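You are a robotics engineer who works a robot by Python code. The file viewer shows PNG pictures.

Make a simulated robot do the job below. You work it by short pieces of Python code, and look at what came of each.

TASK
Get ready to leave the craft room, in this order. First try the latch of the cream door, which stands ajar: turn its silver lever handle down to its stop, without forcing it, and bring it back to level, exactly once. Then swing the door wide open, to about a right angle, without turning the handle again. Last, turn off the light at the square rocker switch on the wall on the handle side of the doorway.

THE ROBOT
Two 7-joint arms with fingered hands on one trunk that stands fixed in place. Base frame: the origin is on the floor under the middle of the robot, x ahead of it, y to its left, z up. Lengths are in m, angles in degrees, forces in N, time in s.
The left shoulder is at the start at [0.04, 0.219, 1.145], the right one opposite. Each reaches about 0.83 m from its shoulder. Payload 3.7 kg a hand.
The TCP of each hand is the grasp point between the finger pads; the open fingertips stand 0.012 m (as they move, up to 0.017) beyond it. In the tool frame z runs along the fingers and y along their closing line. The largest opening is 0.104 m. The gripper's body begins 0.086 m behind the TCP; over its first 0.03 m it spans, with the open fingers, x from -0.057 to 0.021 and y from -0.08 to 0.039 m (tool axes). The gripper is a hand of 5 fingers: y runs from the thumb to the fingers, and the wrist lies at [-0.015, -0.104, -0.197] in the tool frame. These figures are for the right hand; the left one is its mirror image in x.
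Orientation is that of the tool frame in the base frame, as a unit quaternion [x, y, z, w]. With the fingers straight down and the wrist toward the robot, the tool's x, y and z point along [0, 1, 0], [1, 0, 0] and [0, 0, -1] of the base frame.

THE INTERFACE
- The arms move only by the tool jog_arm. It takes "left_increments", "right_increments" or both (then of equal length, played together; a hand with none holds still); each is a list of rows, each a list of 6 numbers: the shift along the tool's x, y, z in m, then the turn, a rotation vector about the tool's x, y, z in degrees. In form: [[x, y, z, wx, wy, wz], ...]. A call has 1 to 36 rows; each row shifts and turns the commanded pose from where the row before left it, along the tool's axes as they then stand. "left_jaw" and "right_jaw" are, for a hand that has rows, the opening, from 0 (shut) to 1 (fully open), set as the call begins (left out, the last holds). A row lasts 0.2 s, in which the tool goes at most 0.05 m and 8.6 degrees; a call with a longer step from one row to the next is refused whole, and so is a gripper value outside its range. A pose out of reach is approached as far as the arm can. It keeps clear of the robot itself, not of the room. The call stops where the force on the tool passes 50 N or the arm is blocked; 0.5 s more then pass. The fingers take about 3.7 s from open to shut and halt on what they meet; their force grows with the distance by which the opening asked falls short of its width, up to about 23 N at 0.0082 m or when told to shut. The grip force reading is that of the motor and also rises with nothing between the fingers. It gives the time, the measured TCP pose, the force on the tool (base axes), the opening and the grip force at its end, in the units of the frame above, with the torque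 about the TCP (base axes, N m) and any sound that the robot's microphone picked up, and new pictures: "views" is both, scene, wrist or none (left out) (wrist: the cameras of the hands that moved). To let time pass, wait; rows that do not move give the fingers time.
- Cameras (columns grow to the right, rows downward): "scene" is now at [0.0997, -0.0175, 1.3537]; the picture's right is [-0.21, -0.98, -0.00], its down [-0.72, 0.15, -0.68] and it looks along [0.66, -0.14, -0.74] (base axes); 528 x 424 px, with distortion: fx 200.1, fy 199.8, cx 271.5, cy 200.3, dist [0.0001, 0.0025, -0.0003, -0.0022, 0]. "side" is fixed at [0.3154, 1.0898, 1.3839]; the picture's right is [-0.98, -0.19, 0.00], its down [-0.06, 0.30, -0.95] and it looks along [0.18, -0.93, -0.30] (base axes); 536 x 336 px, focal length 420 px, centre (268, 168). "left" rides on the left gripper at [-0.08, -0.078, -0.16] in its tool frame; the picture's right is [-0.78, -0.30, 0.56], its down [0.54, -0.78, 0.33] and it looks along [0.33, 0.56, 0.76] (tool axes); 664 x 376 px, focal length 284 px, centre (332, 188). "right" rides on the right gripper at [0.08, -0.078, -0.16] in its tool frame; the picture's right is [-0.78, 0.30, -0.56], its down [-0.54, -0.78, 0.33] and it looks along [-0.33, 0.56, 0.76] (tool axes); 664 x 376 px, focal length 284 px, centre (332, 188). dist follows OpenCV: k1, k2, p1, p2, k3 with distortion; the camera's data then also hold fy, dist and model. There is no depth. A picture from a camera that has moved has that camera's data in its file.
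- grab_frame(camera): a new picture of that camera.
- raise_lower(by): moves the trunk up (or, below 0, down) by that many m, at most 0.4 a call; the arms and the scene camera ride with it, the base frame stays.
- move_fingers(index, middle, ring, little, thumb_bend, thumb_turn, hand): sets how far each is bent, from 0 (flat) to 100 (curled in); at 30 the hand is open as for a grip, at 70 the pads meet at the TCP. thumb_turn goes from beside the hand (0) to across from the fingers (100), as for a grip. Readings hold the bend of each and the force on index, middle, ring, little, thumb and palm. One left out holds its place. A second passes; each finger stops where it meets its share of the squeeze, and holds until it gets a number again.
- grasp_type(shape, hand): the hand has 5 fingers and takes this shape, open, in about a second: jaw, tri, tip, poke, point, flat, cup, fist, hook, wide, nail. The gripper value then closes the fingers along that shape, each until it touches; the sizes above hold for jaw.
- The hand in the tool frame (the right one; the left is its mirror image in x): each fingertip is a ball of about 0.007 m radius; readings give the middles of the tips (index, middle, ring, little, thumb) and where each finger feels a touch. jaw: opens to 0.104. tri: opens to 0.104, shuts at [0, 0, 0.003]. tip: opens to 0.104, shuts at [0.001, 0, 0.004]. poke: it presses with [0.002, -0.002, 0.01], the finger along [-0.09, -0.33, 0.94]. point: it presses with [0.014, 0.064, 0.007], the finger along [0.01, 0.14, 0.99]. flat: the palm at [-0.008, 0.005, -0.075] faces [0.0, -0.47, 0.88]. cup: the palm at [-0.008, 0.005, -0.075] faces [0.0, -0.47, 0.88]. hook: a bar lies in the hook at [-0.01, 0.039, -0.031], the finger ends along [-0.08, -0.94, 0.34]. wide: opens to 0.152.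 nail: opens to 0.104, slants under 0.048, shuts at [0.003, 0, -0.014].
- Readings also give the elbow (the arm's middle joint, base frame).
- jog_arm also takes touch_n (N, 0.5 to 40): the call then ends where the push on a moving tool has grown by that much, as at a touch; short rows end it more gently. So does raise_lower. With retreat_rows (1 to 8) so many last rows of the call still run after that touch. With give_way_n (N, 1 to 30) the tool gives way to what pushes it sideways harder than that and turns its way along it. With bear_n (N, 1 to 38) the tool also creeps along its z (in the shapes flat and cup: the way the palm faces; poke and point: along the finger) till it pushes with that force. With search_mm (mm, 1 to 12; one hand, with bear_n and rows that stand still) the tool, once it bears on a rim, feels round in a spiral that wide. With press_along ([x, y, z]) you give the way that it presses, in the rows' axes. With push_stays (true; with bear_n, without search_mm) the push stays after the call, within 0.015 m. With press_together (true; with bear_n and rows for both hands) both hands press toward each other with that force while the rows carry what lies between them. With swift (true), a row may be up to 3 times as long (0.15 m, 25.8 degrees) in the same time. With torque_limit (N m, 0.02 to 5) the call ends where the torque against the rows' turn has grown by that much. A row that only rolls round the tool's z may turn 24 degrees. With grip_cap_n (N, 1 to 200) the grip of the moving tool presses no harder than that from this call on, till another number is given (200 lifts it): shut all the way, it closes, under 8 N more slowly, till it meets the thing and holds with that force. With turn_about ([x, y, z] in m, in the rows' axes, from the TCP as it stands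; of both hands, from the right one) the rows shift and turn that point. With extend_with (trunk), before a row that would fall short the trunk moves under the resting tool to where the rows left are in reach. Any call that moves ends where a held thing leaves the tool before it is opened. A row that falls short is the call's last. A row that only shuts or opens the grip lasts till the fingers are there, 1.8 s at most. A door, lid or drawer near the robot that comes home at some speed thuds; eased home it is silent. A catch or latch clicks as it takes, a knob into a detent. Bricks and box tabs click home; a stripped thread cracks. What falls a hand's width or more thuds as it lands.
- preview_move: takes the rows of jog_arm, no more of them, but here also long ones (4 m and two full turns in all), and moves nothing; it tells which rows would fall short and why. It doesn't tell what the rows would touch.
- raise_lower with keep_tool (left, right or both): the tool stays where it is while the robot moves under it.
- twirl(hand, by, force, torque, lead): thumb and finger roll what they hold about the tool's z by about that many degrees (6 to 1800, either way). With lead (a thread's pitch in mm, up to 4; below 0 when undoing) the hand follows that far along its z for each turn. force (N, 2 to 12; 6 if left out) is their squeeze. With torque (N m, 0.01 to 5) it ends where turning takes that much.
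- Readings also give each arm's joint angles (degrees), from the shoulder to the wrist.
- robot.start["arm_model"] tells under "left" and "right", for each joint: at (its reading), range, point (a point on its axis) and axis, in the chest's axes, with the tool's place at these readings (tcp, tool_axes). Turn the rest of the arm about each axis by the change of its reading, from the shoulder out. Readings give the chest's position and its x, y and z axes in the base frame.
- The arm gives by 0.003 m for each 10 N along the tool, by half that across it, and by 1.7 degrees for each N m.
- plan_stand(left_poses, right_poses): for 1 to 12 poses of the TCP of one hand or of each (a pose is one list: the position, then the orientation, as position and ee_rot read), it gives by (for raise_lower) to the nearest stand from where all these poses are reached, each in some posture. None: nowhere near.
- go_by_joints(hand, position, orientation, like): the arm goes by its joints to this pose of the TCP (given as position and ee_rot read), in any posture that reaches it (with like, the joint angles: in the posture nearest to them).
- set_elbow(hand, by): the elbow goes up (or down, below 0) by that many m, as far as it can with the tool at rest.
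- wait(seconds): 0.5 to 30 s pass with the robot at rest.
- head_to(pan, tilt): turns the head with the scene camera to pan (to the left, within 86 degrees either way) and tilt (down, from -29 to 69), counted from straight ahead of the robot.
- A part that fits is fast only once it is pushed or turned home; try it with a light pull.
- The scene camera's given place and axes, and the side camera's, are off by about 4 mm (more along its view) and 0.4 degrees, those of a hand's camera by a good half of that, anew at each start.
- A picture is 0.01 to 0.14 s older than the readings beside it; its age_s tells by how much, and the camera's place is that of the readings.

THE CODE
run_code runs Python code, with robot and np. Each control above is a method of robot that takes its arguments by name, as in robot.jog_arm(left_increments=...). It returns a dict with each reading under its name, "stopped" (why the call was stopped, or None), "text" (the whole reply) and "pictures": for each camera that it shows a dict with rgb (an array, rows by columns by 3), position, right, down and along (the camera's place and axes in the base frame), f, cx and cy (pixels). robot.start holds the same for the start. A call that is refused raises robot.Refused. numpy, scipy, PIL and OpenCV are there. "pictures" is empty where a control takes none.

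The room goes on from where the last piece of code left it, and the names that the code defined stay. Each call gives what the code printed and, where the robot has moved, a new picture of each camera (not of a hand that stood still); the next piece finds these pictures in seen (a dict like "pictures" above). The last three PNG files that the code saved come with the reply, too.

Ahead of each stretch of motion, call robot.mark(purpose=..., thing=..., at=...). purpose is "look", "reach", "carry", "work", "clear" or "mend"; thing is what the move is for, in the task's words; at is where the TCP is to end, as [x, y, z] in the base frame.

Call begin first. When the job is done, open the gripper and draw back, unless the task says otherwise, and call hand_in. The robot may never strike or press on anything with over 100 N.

Request:
begin()

```text
The code runs in /workdir/runs/start0.
t: 0.0
left_position: [0.4047, 0.1348, 1.3664]
left_ee_rot: [0.707, 0.708, -0.001, -0.001]
left_wrist_force: [0.0, -0.7, -0.1]
left_ft_torque: [0.01, 0.0, 0.03]
left_grip_width: 0.1034
left_grip_force: 0.0
left_shape: jaw
left_bend: [30.0, 30.0, 30.0, 30.0, 30.0, 97.0]
left_finger forces: [0.0, 0.1, 0.0, 0.0, 0.1, 0.1]
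left_fingertips: [[-0.0063, 0.0577, 0.0026], [0.0111, 0.0582, 0.0045], [0.0282, 0.0595, 0.0006], [0.043, 0.0571, -0.0186], [-0.0002, -0.0588, 0.002]]
left_joint angles: [150.4, 29.5, -93.4, 78.4, -71.5, 102.0, -129.7]
left_elbow: [0.1824, 0.359, 1.3936]
right_position: [0.3604, -0.2281, 1.2931]
right_ee_rot: [0.708, 0.706, 0.001, 0.0]
right_wrist_force: [0.4, 0.5, -0.2]
right_ft_torque: [0.01, 0.01, 0.01]
right_grip_width: 0.1036
right_grip_force: 0.0
right_shape: jaw
right_bend: [30.0, 30.0, 30.0, 30.0, 30.0, 97.0]
right_finger forces: [0.0, 0.0, 0.0, 0.0, 0.1, 0.1]
right_fingertips: [[0.006, 0.0579, 0.0033], [-0.0111, 0.0584, 0.0051], [-0.0285, 0.0595, 0.0002], [-0.0433, 0.057, -0.0186], [-0.0004, -0.0588, 0.0025]]
right_joint angles: [133.6, 51.1, -70.6, 103.9, -79.5, 112.6, -124.3]
right_elbow: [0.1922, -0.4558, 1.298]
trunk travel left (down, up): [-0.382, 0.09]
chest position: [0.0012, 0.0001, 1.1444]
chest axes: [[1.0, 0.0, -0.0011], [0.0, 1.0, 0.0006], [0.0011, -0.0006, 1.0]]
head pan, tilt: [-12.0, 47.5]
at 0 s; pictures: scene, right, left, side
```

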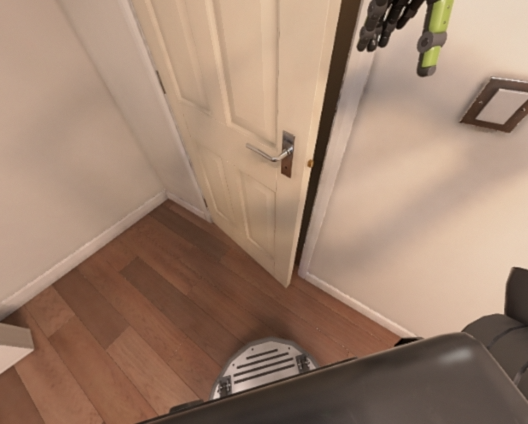

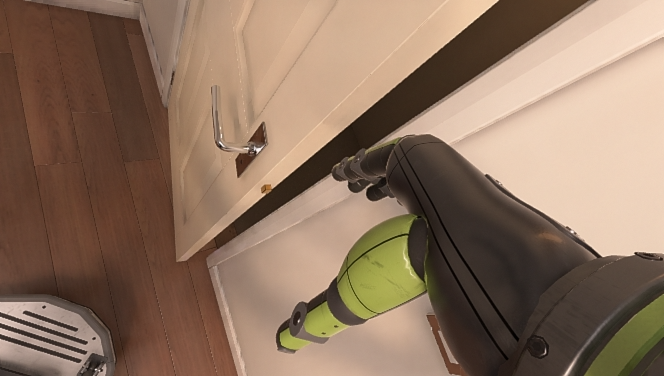

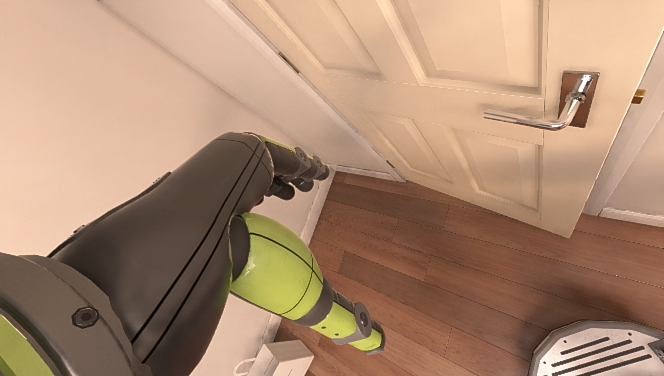

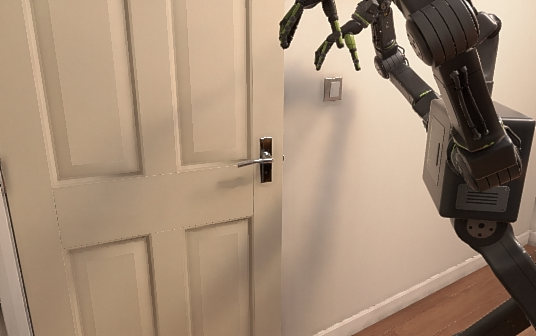

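```python
import numpy as np, cv2
from PIL import Image
print(robot.start.keys())
P0=robot.start['pictures']
for k,v in P0.items():
    print(k,{a:(b if a!='rgb' else b.shape) for a,b in v.items()})
print(robot.start['arm_model'])
def up(p,name,s=2,box=None):
    im=Image.fromarray(np.asarray(p['rgb']).astype(np.uint8))
    if box: im=im.crop(box)
    im=im.resize((im.width*s,im.height*s),Image.BICUBIC); im.save(name)
up(P0['scene'],'a.png',3);up(P0['side'],'b.png',3);up(P0['left'],'c.png',2)
```

```text
dict_keys(['stopped', 'text', 't', 'left_position', 'left_ee_rot', 'left_wrist_force', 'left_ft_torque', 'left_grip_width', 'left_grip_force', 'left_shape', 'left_bend', 'left_finger forces', 'left_fingertips', 'left_joint angles', 'left_elbow', 'right_position', 'right_ee_rot', 'right_wrist_force', 'right_ft_torque', 'right_grip_width', 'right_grip_force', 'right_shape', 'right_bend', 'right_finger forces', 'right_fingertips', 'right_joint angles', 'right_elbow', 'trunk travel left (down, up)', 'chest position', 'chest axes', 'head pan, tilt', 'pictures', 'arm_model'])
scene {'position': array([ 0.0997, -0.0175,  1.3537]), 'right': array([-2.085e-01, -9.780e-01, -3.000e-04]), 'down': array([-0.7213,  0.154 , -0.6753]), 'along': array([ 0.6605, -0.1406, -0.7376]), 'f': 200.1, 'cx': 271.5, 'cy': 200.3, 'fy': 199.8, 'dist': array([ 0.0001,  0.0025, -0.0003, -0.0022,  0.    ]), 'model': 'radial', 'age_s': 0.122, 'rgb': (424, 528, 3)}
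right {'position': array([ 0.2829, -0.1479,  1.4535]), 'right': array([ 0.2949, -0.7774,  0.5555]), 'down': array([-0.7776, -0.5332, -0.3332]), 'along': array([ 0.5553, -0.3337, -0.7618]), 'f': 284.0, 'cx': 332.0, 'cy': 188.0, 'age_s': 0.125, 'rgb': (376, 664, 3)}
left {'position': array([0.3277, 0.0554, 1.5258]), 'right': array([-0.2956, -0.7763, -0.5568]), 'down': array([-0.7771,  0.5343, -0.3327]), 'along': array([ 0.5557,  0.3343, -0.7611]), 'f': 284.0, 'cx': 332.0, 'cy': 188.0, 'age_s': 0.119, 'rgb': (376, 664, 3)}
side {'position': array([0.3154, 1.0898, 1.3839]), 'right': array([-0.981 , -0.1942,  0.    ]), 'down': array([-0.0589,  0.2977, -0.9528]), 'along': array([ 0.185 , -0.9347, -0.3035]), 'f': 419.6, 'cx': 268.0, 'cy': 168.0, 'age_s': 0.127, 'rgb': (336, 536, 3)}
{'left': {'at': [150.45, 29.53, -93.36, 78.44, -71.47, 102.02, -129.65], 'range': [[-66.0, 170.0], [-23.0, 147.0], [-147.0, 147.0], [2.0, 144.0], [-164.0, 164.0], [-115.0, 115.0], [-172.0, 172.0]], 'point': [[0.0387, 0.1513, 0.0005], [0.0387, 0.2198, 0.0005], [0.0795, 0.2667, 0.0726], [0.1805, 0.3589, 0.2487], [0.2226, 0.3016, 0.3128], [0.2969, 0.1519, 0.4211], [0.3301, 0.1519, 0.3772]], 'axis': [[0.0, -1.0, 0.0006], [-0.8705, 0.0003, 0.4922], [-0.4283, -0.4934, -0.7571], [0.8548, 0.0507, -0.5166], [-0.3731, 0.7518, -0.5437], [0.6137, 0.6395, 0.4631], [-0.6029, 0.0008, 0.7978]], 'slides': [False, False, False, False, False, False, False], 'tcp': [0.4016, 0.1367, 0.224], 'tool_axes': [[-0.0009, 1.0, -0.0017], [1.0, 0.0009, 0.0013], [0.0013, -0.0017, -1.0]]}, 'right': {'at': [133.61, 51.06, -70.56, 103.88, -79.45, 112.64, -124.27], 'range': [[-66.0, 170.0], [-23.0, 147.0], [-147.0, 147.0], [2.0, 144.0], [-164.0, 164.0], [-115.0, 115.0], [-172.0, 172.0]], 'point': [[0.0387, -0.15, 0.0007], [0.0387, -0.2185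, 0.0008], [0.082, -0.2925, 0.0421], [0.1889, -0.4533, 0.1535], [0.2163, -0.3941, 0.2237], [0.2528, -0.2423, 0.3473], [0.286, -0.2424, 0.3035]], 'axis': [[0.0, -1.0, 0.0006], [0.6906, -0.0004, -0.7233], [0.4546, -0.7776, 0.4344], [-0.8384, -0.2089, 0.5034], [0.1829, 0.7623, 0.6209], [-0.6582, 0.5641, -0.4986], [0.6036, -0.0004, -0.7973]], 'slides': [False, False, False, False, False, False, False], 'tcp': [0.3577, -0.2274, 0.1503], 'tool_axes': [[0.0012, 1.0, 0.0004], [1.0, -0.0012, 0.0023], [0.0023, 0.0004, -1.0]]}}
at 0 s; pictures: a.png, b.png, c.png
```

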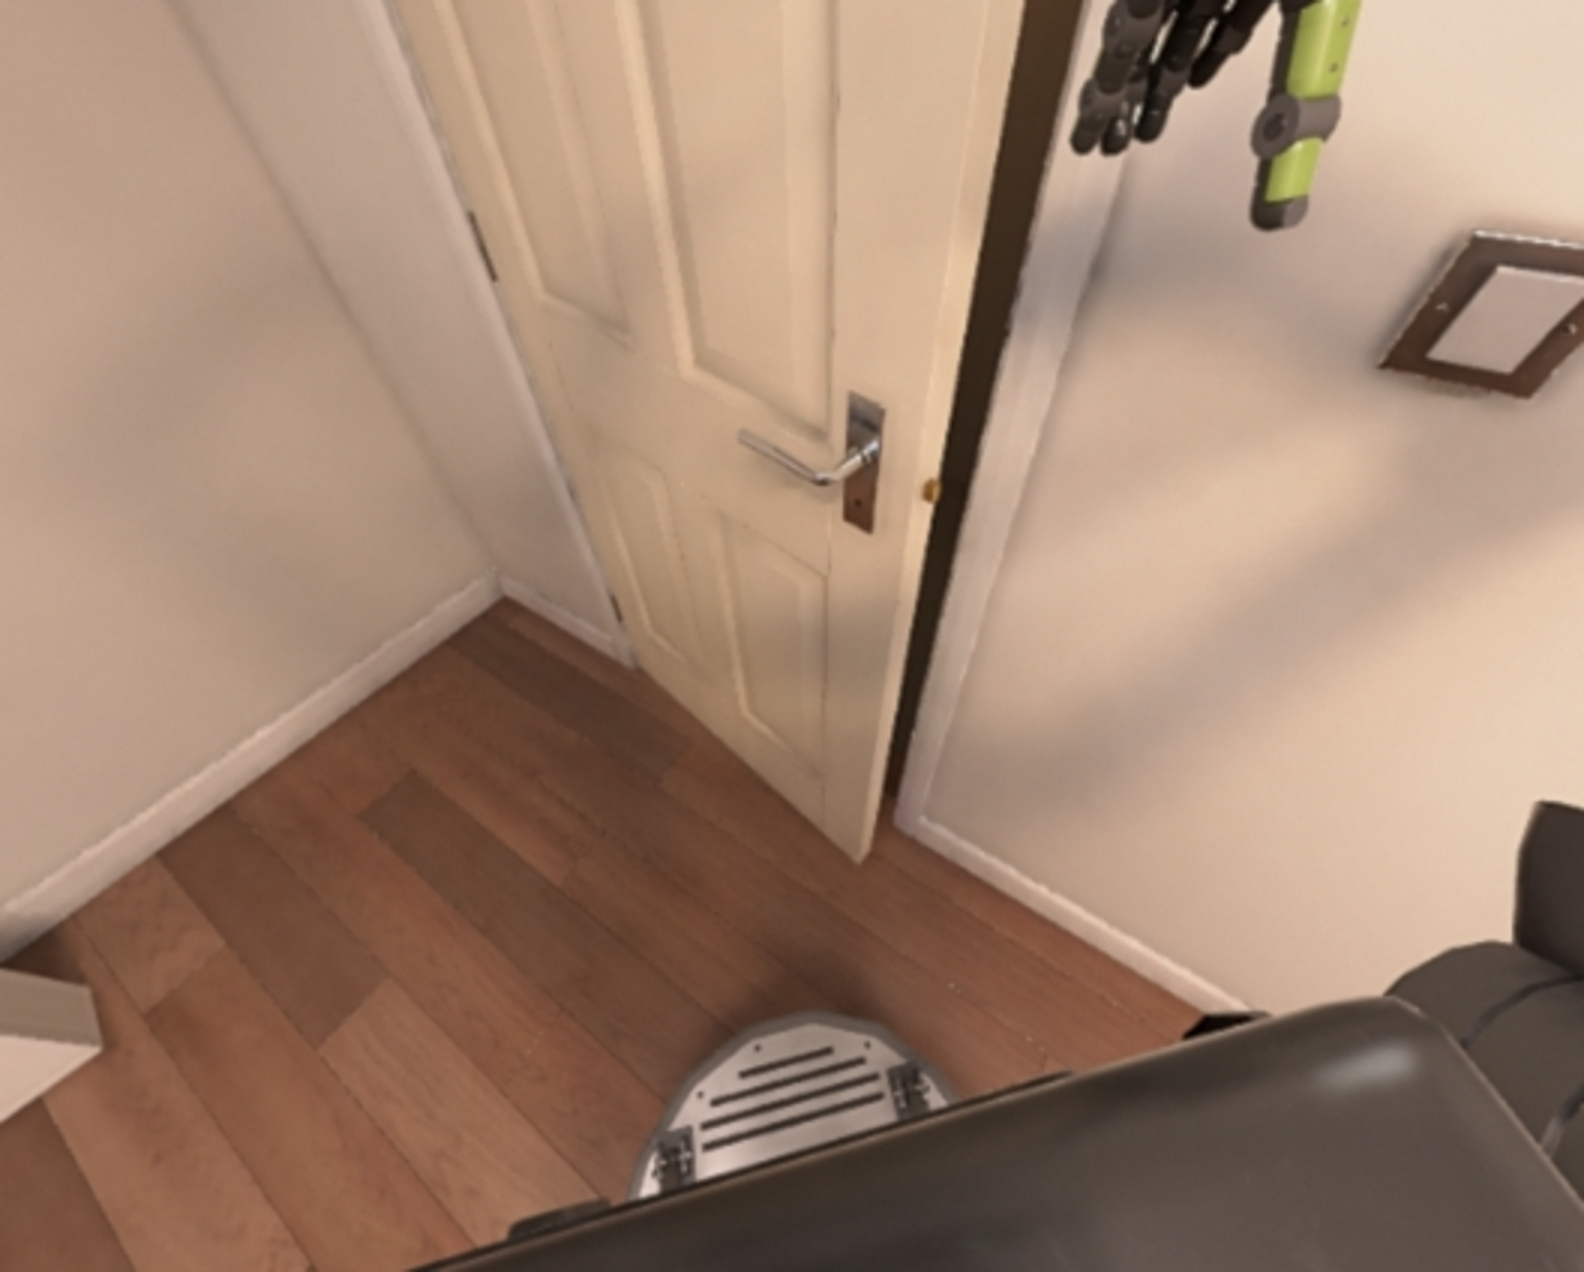

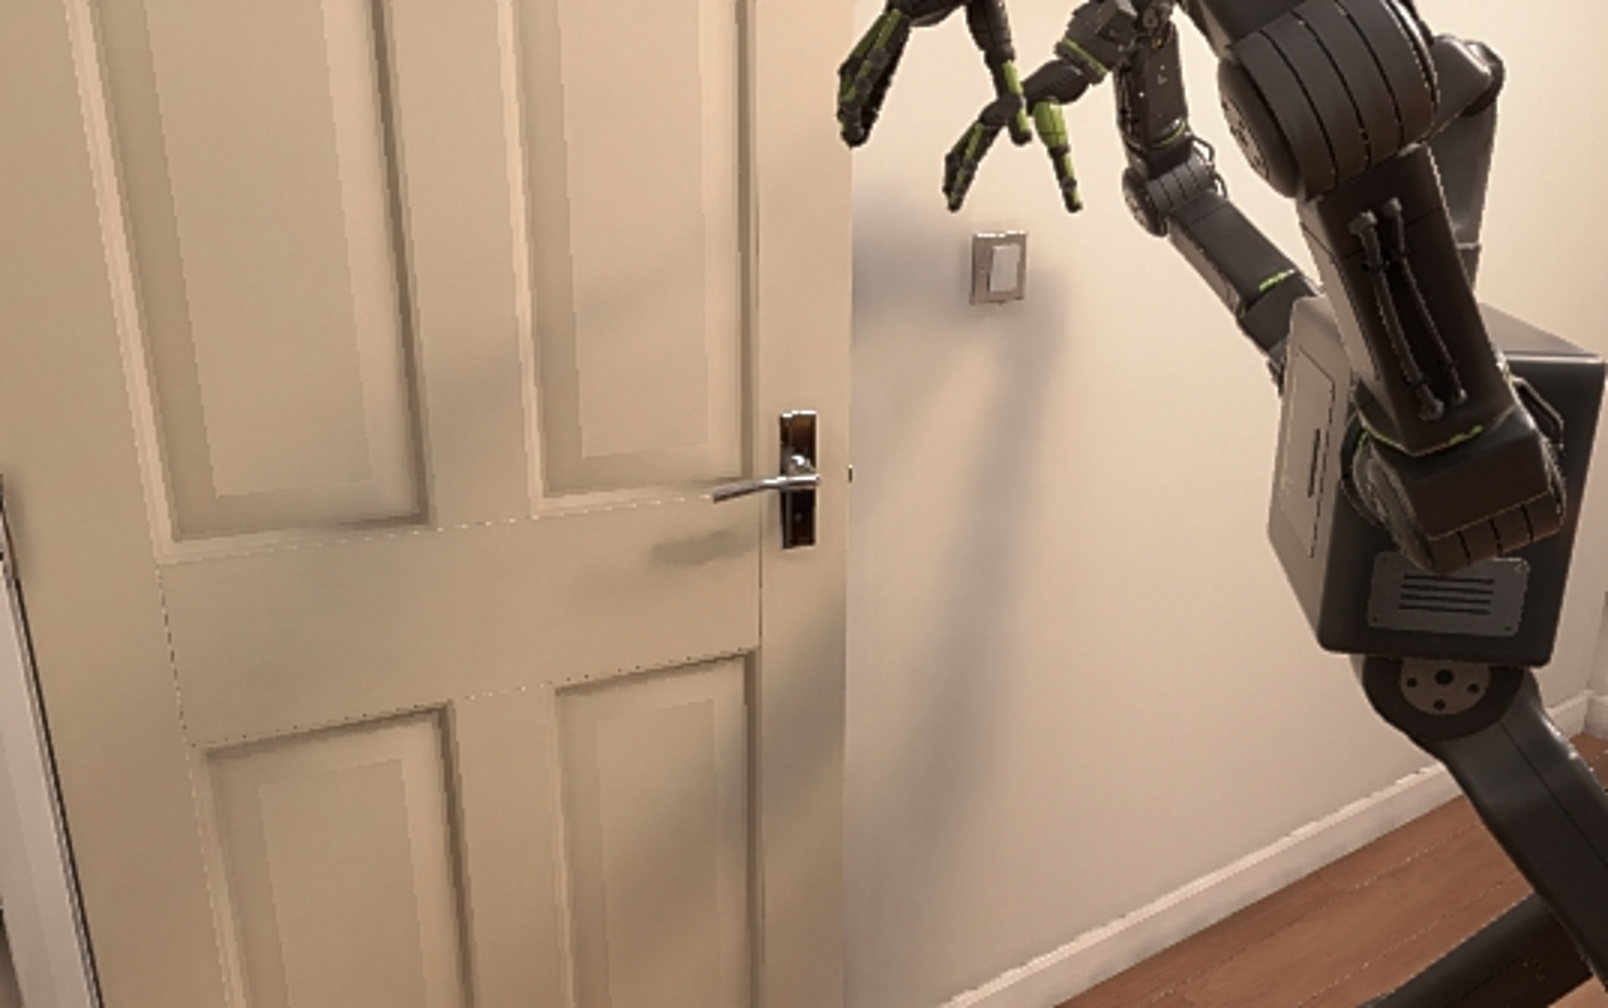

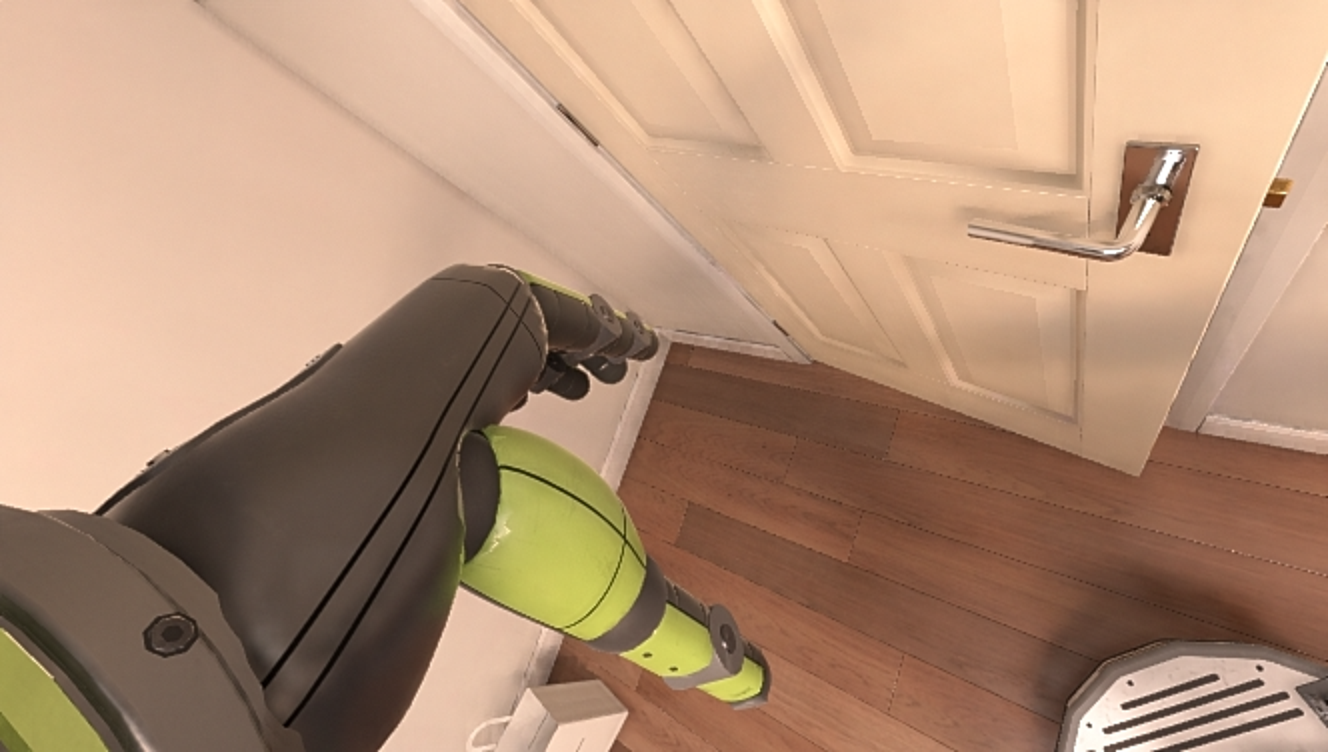

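```python
from PIL import ImageDraw
from scipy.spatial.transform import Rotation as Rot
def ray(p,u,v):
    x=(u-p['cx'])/p['f']; y=(v-p['cy'])/p.get('fy',p['f'])
    if 'dist' in p:
        K=np.array([[p['f'],0,p['cx']],[0,p['fy'],p['cy']],[0,0,1]])
        x,y=cv2.undistortPoints(np.array([[[u,v]]],float),K,np.array(p['dist'],float))[0,0]
    d=np.array(p['right'])*x+np.array(p['down'])*y+np.array(p['along'])
    return np.array(p['position']),d/np.linalg.norm(d)
def proj(p,X):
    d=np.array(X)-p['position']; c=np.array([d@p['right'],d@p['down'],d@p['along']])
    if 'dist' in p:
        K=np.array([[p['f'],0,p['cx']],[0,p['fy'],p['cy']],[0,0,1]])
        return cv2.projectPoints(c[None],np.zeros(3),np.zeros(3),K,np.array(p['dist'],float))[0][0,0]
    return np.array([p['cx']+p['f']*c[0]/c[2],p['cy']+p['f']*c[1]/c[2]])
def tri(obs):
    A=np.zeros((3,3));b=np.zeros(3)
    for p,u,v in obs:
        o,d=ray(p,u,v);M=np.eye(3)-np.outer(d,d);A+=M;b+=M@o
    X=np.linalg.solve(A,b)
    return X,[np.round(proj(p,X)-[u,v],1) for p,u,v in obs]
def onz(p,u,v,z=0):
    o,d=ray(p,u,v);return o+d*(z-o[2])/d[2]
def crop(p,box,s=8,step=10):
    im=Image.fromarray(np.asarray(p['rgb']).astype(np.uint8)).crop(box)
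    im=im.resize((im.width*s,im.height*s),Image.BICUBIC);dr=ImageDraw.Draw(im)
    for u in range((box[0]//step+1)*step,box[2],step):
        x=(u-box[0]+.5)*s;dr.line([(x,0),(x,8)],fill=(0,0,255));dr.text((x+2,8),str(u),fill=(0,0,255))
        for v in range((box[1]//step+1)*step,box[3],step):
            y=(v-box[1]+.5)*s;dr.ellipse([x-1,y-1,x+1,y+1],fill=(0,0,255))
    for v in range((box[1]//step+1)*step,box[3],step):
        y=(v-box[1]+.5)*s;dr.line([(0,y),(8,y)],fill=(0,0,255));dr.text((10,y-4),str(v),fill=(0,0,255))
    return im
def sheet(ims,name):
    W=sum(i.width for i in ims);H=max(i.height for i in ims);o=Image.new('RGB',(W,H));x=0
    for i in ims:o.paste(i,(x,0));x+=i.width
    o.save(name)
sheet([crop(P0['scene'],(235,115,325,195)),crop(P0['side'],(220,120,300,200))],'a.png')
sheet([crop(P0['left'],(475,55,655,145))],'b.png')
sheet([crop(P0['right'],(195,75,295,205))],'c.png')
```

```text
at 0 s; pictures: a.png, b.png, c.png
```

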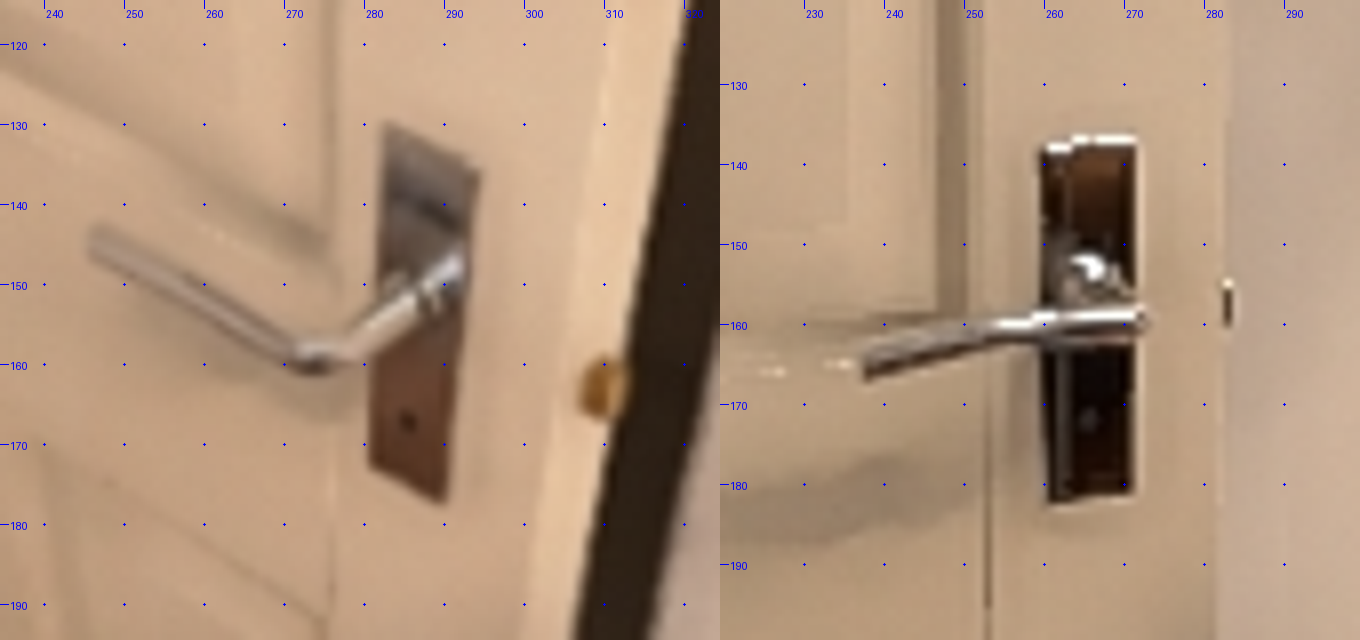

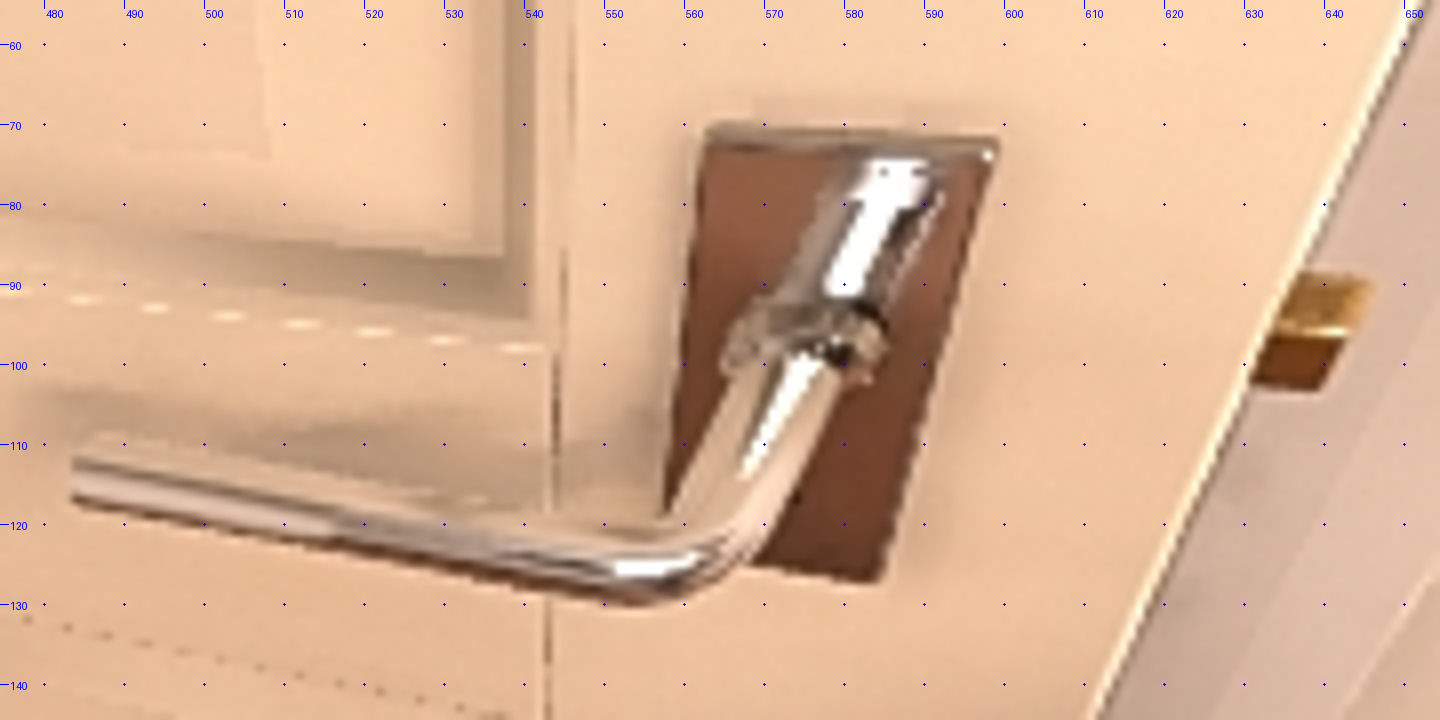

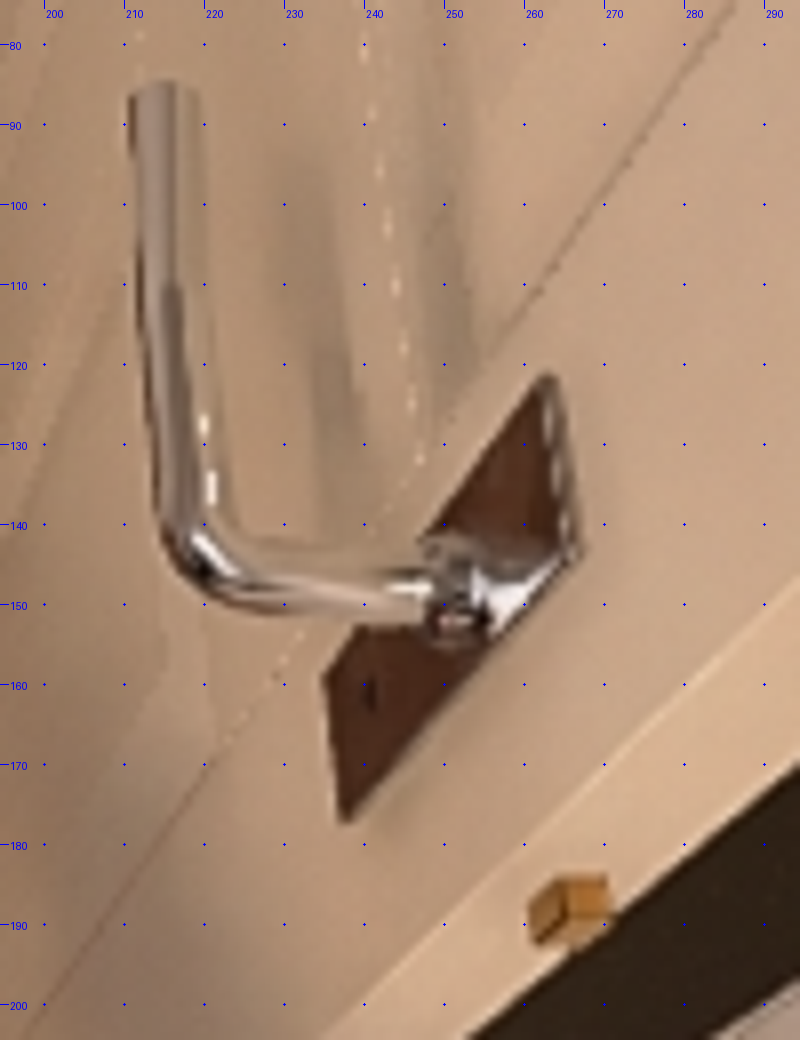

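```python
S,D,L,R=P0['scene'],P0['side'],P0['left'],P0['right']
np.set_printoptions(precision=4,suppress=True,linewidth=160)
pts={
'tip':[(S,246,144.8),(D,237.3,165.3),(L,483.8,112.7),(R,215,86)],
'pl_tl':[(S,282.3,129.7),(D,259.8,138.2),(L,562.3,72.5),(R,262,121)],
'pl_tr':[(S,293.8,136),(D,271.5,137),(L,598.5,74.2),(R,265.5,143.5)],
'pl_br':[(S,290,177.7),(D,271.2,181),(L,584.5,127.3),(R,237.3,177.5)],
'pl_bl':[(S,280.5,172.5),(D,260.8,182.3),(R,234.8,159)],
'elbow':[(S,274.5,160.5),(L,561,126),(R,218.5,146.5)],
'collar':[(S,287,151),(L,574.5,98),(R,250.5,148.5)],
'door_bot':[(S,286.7,287.5),(L,569.5,237.5),(R,177,261.5)],
'hinge_mid':[(S,160.5,82),(L,288.5,62),(R,173,77)],
'hinge_low':[(S,205.3,202),(L,390,163.5)],
}
X={}
for k,o in pts.items():
    X[k],e=tri(o);print(k,X[k],e)
print('floor',onz(S,286.7,287.5,.008),onz(L,569.5,237.5,.008),onz(S,212.5,221.5,.008),onz(L,406,180.5,.008))
print('wall skirting',onz(S,305,279),onz(S,400,337),onz(S,168,199),onz(S,205,220), 'left wall',onz(S,0,320), 'box', onz(S,30,330),onz(S,34,350))
sheet([crop(S,(450,65,528,140)),crop(D,(310,65,355,110),s=14,step=5)],'a.png')
sheet([crop(L,(265,40,315,90)),crop(L,(370,145,420,195)),crop(S,(140,55,190,105))],'b.png')
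sheet([crop(D,(0,140,50,336),s=5),crop(R,(150,40,230,280),s=4),crop(S,(190,185,320,300),s=5)],'c.png')
```

```text
tip [ 0.6394 -0.0576  1.0175] [array([1.4, 0.3]), array([-1.4, -1.2]), array([-0.3,  2.7]), array([-0.7, -0.3])]
pl_tl [ 0.589  -0.1546  1.0791] [array([1. , 1.5]), array([-0.4, -1.1]), array([-1.4,  1.5]), array([ 0.2, -1.1])]
pl_tr [ 0.5562 -0.178   1.078 ] [array([1.1, 0.8]), array([-0.3, -0.8]), array([-2. ,  2.1]), array([ 0.2, -0.7])]
pl_br [ 0.557  -0.1779  0.9309] [array([0.9, 0.9]), array([-0.4, -0.7]), array([-1.1,  1.4]), array([ 0.4, -1.1])]
pl_bl [ 0.5867 -0.1534  0.9324] [array([0.7, 0.9]), array([-0.5, -0.6]), array([-0.7, -0.9])]
elbow [ 0.5406 -0.1224  1.0219] [array([ 0.9, -0.1]), array([-0.6,  2.4]), array([ 1. , -1.5])]
collar [ 0.5688 -0.1643  1.0264] [array([0.5, 0.4]), array([0.7, 0.7]), array([ 0.2, -1.8])]
door_bot [ 0.5293 -0.2084  0.0062] [array([-0.3,  0.2]), array([1. , 0.5]), array([ 0.7, -0.7])]
hinge_mid [0.4291 0.0193 1.3307] [array([ 18.7, -71.4]), array([200.6,  77.1]), array([-211.4, -275.7])]
hinge_low [1.1762 0.2534 0.2481] [array([ 0.3, -0.1]), array([-0.3,  0.3])]
floor [ 0.5292 -0.2105  0.008 ] [ 0.5322 -0.2066  0.008 ] [1.1731 0.2545 0.008 ] [1.172  0.2548 0.008 ]
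wall skirting [ 0.5596 -0.3467  0.    ] [ 0.1355 -0.7682  0.    ] [1.5263 0.6518 0.    ] [1.2086 0.3173 0.    ] left wall [0.7105 1.4735 0.    ] box [0.6151 1.2771 0.    ] [0.5051 1.202  0.    ]
at 0 s; pictures: a.png, b.png, c.png
```

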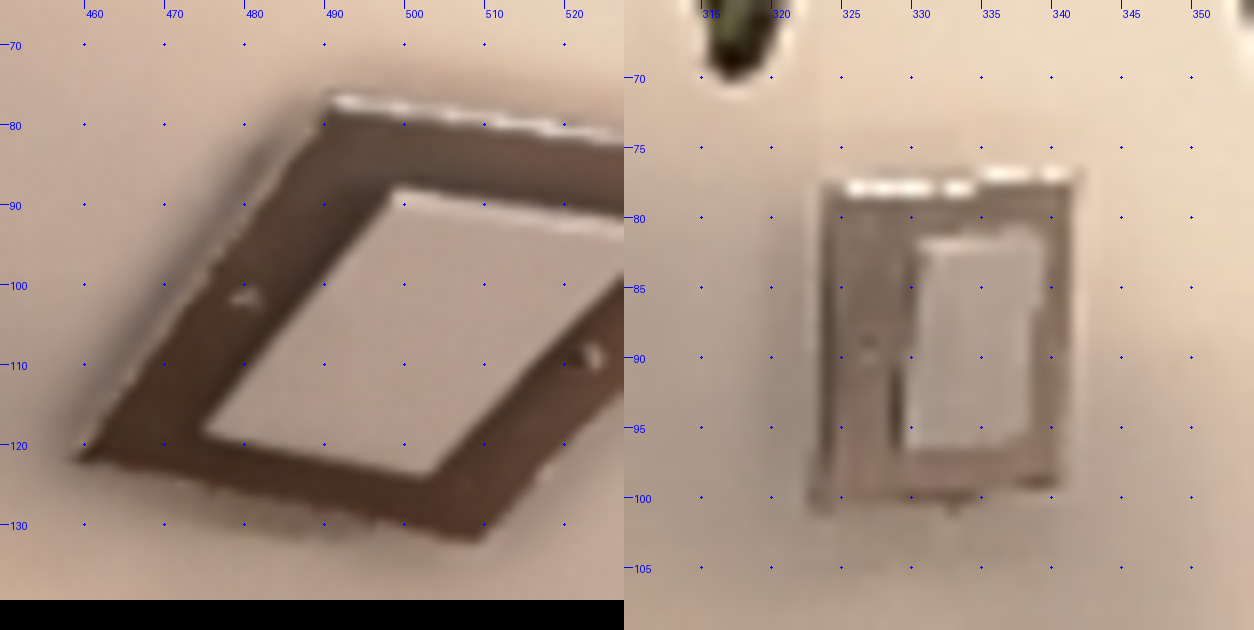

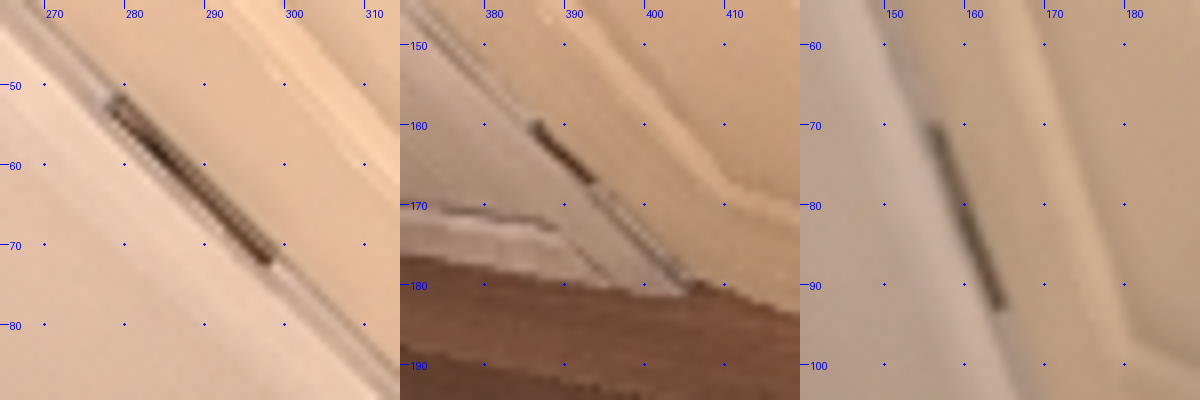

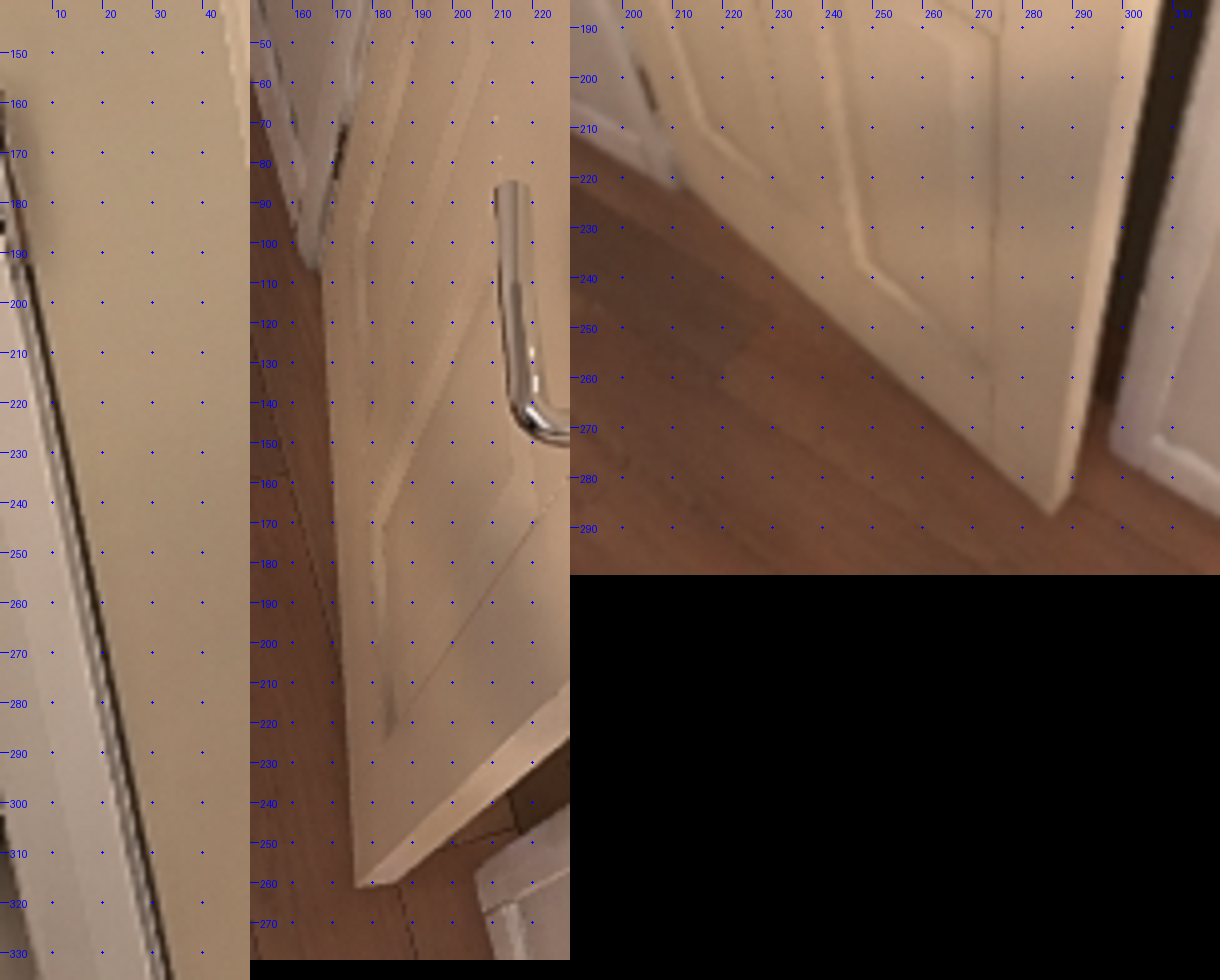

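```python
from scipy.optimize import least_squares
cams={'S':S,'D':D,'L':L,'R':R}
ob={
'tip':[('S',246,144.8),('D',237.3,165.3),('L',483.8,112.7),('R',215,86)],
'pl_tl':[('S',282.3,130),('D',259.8,138.2),('L',562.3,72.5),('R',262,121)],
'pl_tr':[('S',293.8,136),('D',271.5,137),('L',598.5,74.2),('R',265.5,143.5)],
'pl_br':[('S',290,177.7),('D',271.2,181),('L',584.5,127.3),('R',237.3,177.5)],
'pl_bl':[('S',280.5,172.5),('D',260.8,182.3),('R',234.8,159)],
'key':[('S',285.5,167.2),('D',265.6,171.8),('R',240.8,161.2)],
'elbow':[('S',274.5,160),('L',561,125),('R',219.5,145.5)],
'collar':[('S',287,151),('L',574.5,98),('R',250.5,148.5)],
'door_bot':[('S',286.2,287.8),('L',569.5,237.5),('R',176.3,261.5)],
'hm_top':[('S',156.3,70),('L',278.5,52)],
'hm_bot':[('S',164.5,93),('L',298,72.2)],
'hl_top':[('S',203.8,197.3),('L',386.2,160),('R',173,70.5)],
'hl_bot':[('S',207,207),('L',393.3,167.2),('R',170.7,83)],
'sw_tl':[('S',491,78.5),('D',324.5,78.3)],
'sw_bl':[('S',460.5,122.3),('D',324,100.8)],
'sw_br':[('S',509.3,132.3),('D',340.8,99.3)],
'rk_tl':[('S',498.7,90),('D',330.5,82.5)],
'rk_bl':[('S',474.5,118.6),('D',329.5,96.8)],
'rk_br':[('S',503,124.2),('D',338.4,96)],
'scr':[('S',480.3,102.3),('D',327,89)],
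}
def adj(p,x):
    q=dict(p);Rm=Rot.from_rotvec(x[3:]).as_matrix()
    q['position']=p['position']+x[:3]
    for k in('right','down','along'):q[k]=Rm@p[k]
    return q
names=list(ob);ck=list(cams)
for off in (0,0.5):
    X0=np.array([tri([(cams[c],u,v) for c,u,v in ob[k]])[0] for k in names])
    def res(x):
        cs={c:adj(cams[c],x[6*i:6*i+6]) for i,c in enumerate(ck)};Xs=x[24:].reshape(-1,3);r=[]
        for i,c in enumerate(ck):
            s=1 if c in'SD' else .6
            r+=list(x[6*i:6*i+3]/(.003*s))+list(x[6*i+3:6*i+6]/(np.radians(.3)*s))
        for k,Xk in zip(names,Xs):
            for c,u,v in ob[k]: r+=list((proj(cs[c],Xk)-[u+off,v+off])/(.5 if k not in('elbow','collar') else 1.5))
        hs=np.array([Xs[names.index(k)][:2] for k in('hm_top','hm_bot','hl_top','hl_bot')]);r+=list(((hs-hs.mean(0))/.001).ravel())
        return np.array(r)
    sol=least_squares(res,np.r_[np.zeros(24),X0.ravel()],x_scale=.003)
    print(off,sol.cost);print(sol.x[:24].reshape(4,6))
    X=dict(zip(names,sol.x[24:].reshape(-1,3)))
    for k in names:print(k,X[k])
CA={c:adj(cams[c],sol.x[6*i:6*i+6]) for i,c in enumerate(ck)};camx=sol.x[:24].reshape(4,6)
print('base front',onz(S,270,338,.2),onz(S,270,338,.3),onz(L,590,320,.2),onz(L,590,320,.3))
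r=robot.preview_move(left_increments=[[0,0,0.05,0,0,0]]);print(r)
```

```text
0 14.163759417821703
[[-0.0008 -0.0028  0.0001  0.0019 -0.0001 -0.0037]
 [ 0.0004 -0.0001  0.0016 -0.0028 -0.003  -0.0015]
 [-0.0003  0.001  -0.0007 -0.0014  0.003   0.0004]
 [ 0.0004  0.0001  0.0001 -0.001  -0.0019  0.0011]]
tip [ 0.638  -0.0592  1.0209]
pl_tl [ 0.5864 -0.1551  1.082 ]
pl_tr [ 0.5536 -0.1784  1.0816]
pl_br [ 0.5545 -0.1784  0.9349]
pl_bl [ 0.5853 -0.1553  0.9364]
key [ 0.5702 -0.166   0.9683]
elbow [ 0.5404 -0.1239  1.0246]
collar [ 0.5696 -0.1654  1.0238]
door_bot [ 0.5268 -0.2068  0.0104]
hm_top [1.1612 0.2475 1.1001]
hm_bot [1.161  0.2482 1.0089]
hl_top [1.1611 0.2479 0.3078]
hl_bot [1.1611 0.2481 0.2142]
sw_tl [ 0.415  -0.499   1.2337]
sw_bl [ 0.4139 -0.5008  1.1514]
sw_br [ 0.3542 -0.5528  1.1532]
rk_tl [ 0.3933 -0.5041  1.2206]
rk_bl [ 0.3946 -0.5011  1.1679]
rk_br [ 0.3631 -0.5331  1.1678]
scr [ 0.4046 -0.4999  1.1958]
0.5 13.57464936286738
[[-0.0006 -0.0026  0.0003  0.0028 -0.0005 -0.0037]
 [ 0.0005  0.      0.0017 -0.0034 -0.0028 -0.0008]
 [-0.0003  0.0008 -0.0006 -0.0016  0.0024 -0.0003]
 [ 0.0003  0.0001 -0.0001 -0.0006 -0.001   0.0017]]
tip [ 0.6375 -0.0599  1.02  ]
pl_tl [ 0.586  -0.1558  1.0811]
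pl_tr [ 0.5532 -0.1792  1.0808]
pl_br [ 0.554  -0.1793  0.9337]
pl_bl [ 0.5848 -0.1562  0.9353]
key [ 0.5696 -0.1669  0.9673]
elbow [ 0.5399 -0.1246  1.0237]
collar [ 0.5691 -0.1663  1.0228]
door_bot [ 0.526  -0.209   0.0027]
hm_top [1.1599 0.2463 1.0995]
hm_bot [1.1596 0.247  1.0081]
hl_top [1.1597 0.2466 0.3055]
hl_bot [1.1598 0.2468 0.2116]
sw_tl [ 0.4143 -0.4992  1.233 ]
sw_bl [ 0.4132 -0.5012  1.1507]
sw_br [ 0.3535 -0.5528  1.1526]
rk_tl [ 0.3927 -0.5043  1.22  ]
rk_bl [ 0.3939 -0.5014  1.1672]
rk_br [ 0.3624 -0.5331  1.1672]
scr [ 0.4039 -0.5001  1.1951]
base front [ 0.2577 -0.0445  0.2   ] [ 0.244  -0.0422  0.3   ] [ 0.2587 -0.0589  0.2   ] [ 0.2639 -0.0503  0.3   ]
{'stopped': None, 'text': 'every row is in reach\nleft fingertips at the last pose, as now bent (base frame): [[0.461, 0.13, 1.315], [0.462, 0.147, 1.314], [0.463, 0.164, 1.318], [0.46, 0.179, 1.337], [0.344, 0.136, 1.316]]', 'every row is in reach': '', 'left fingertips at the last pose, as now bent (base frame)': [[0.461, 0.13, 1.315], [0.462, 0.147, 1.314], [0.463, 0.164, 1.318], [0.46, 0.179, 1.337], [0.344, 0.136, 1.316]], 'pictures': {}}
at 0 s; pictures: scene, side
```

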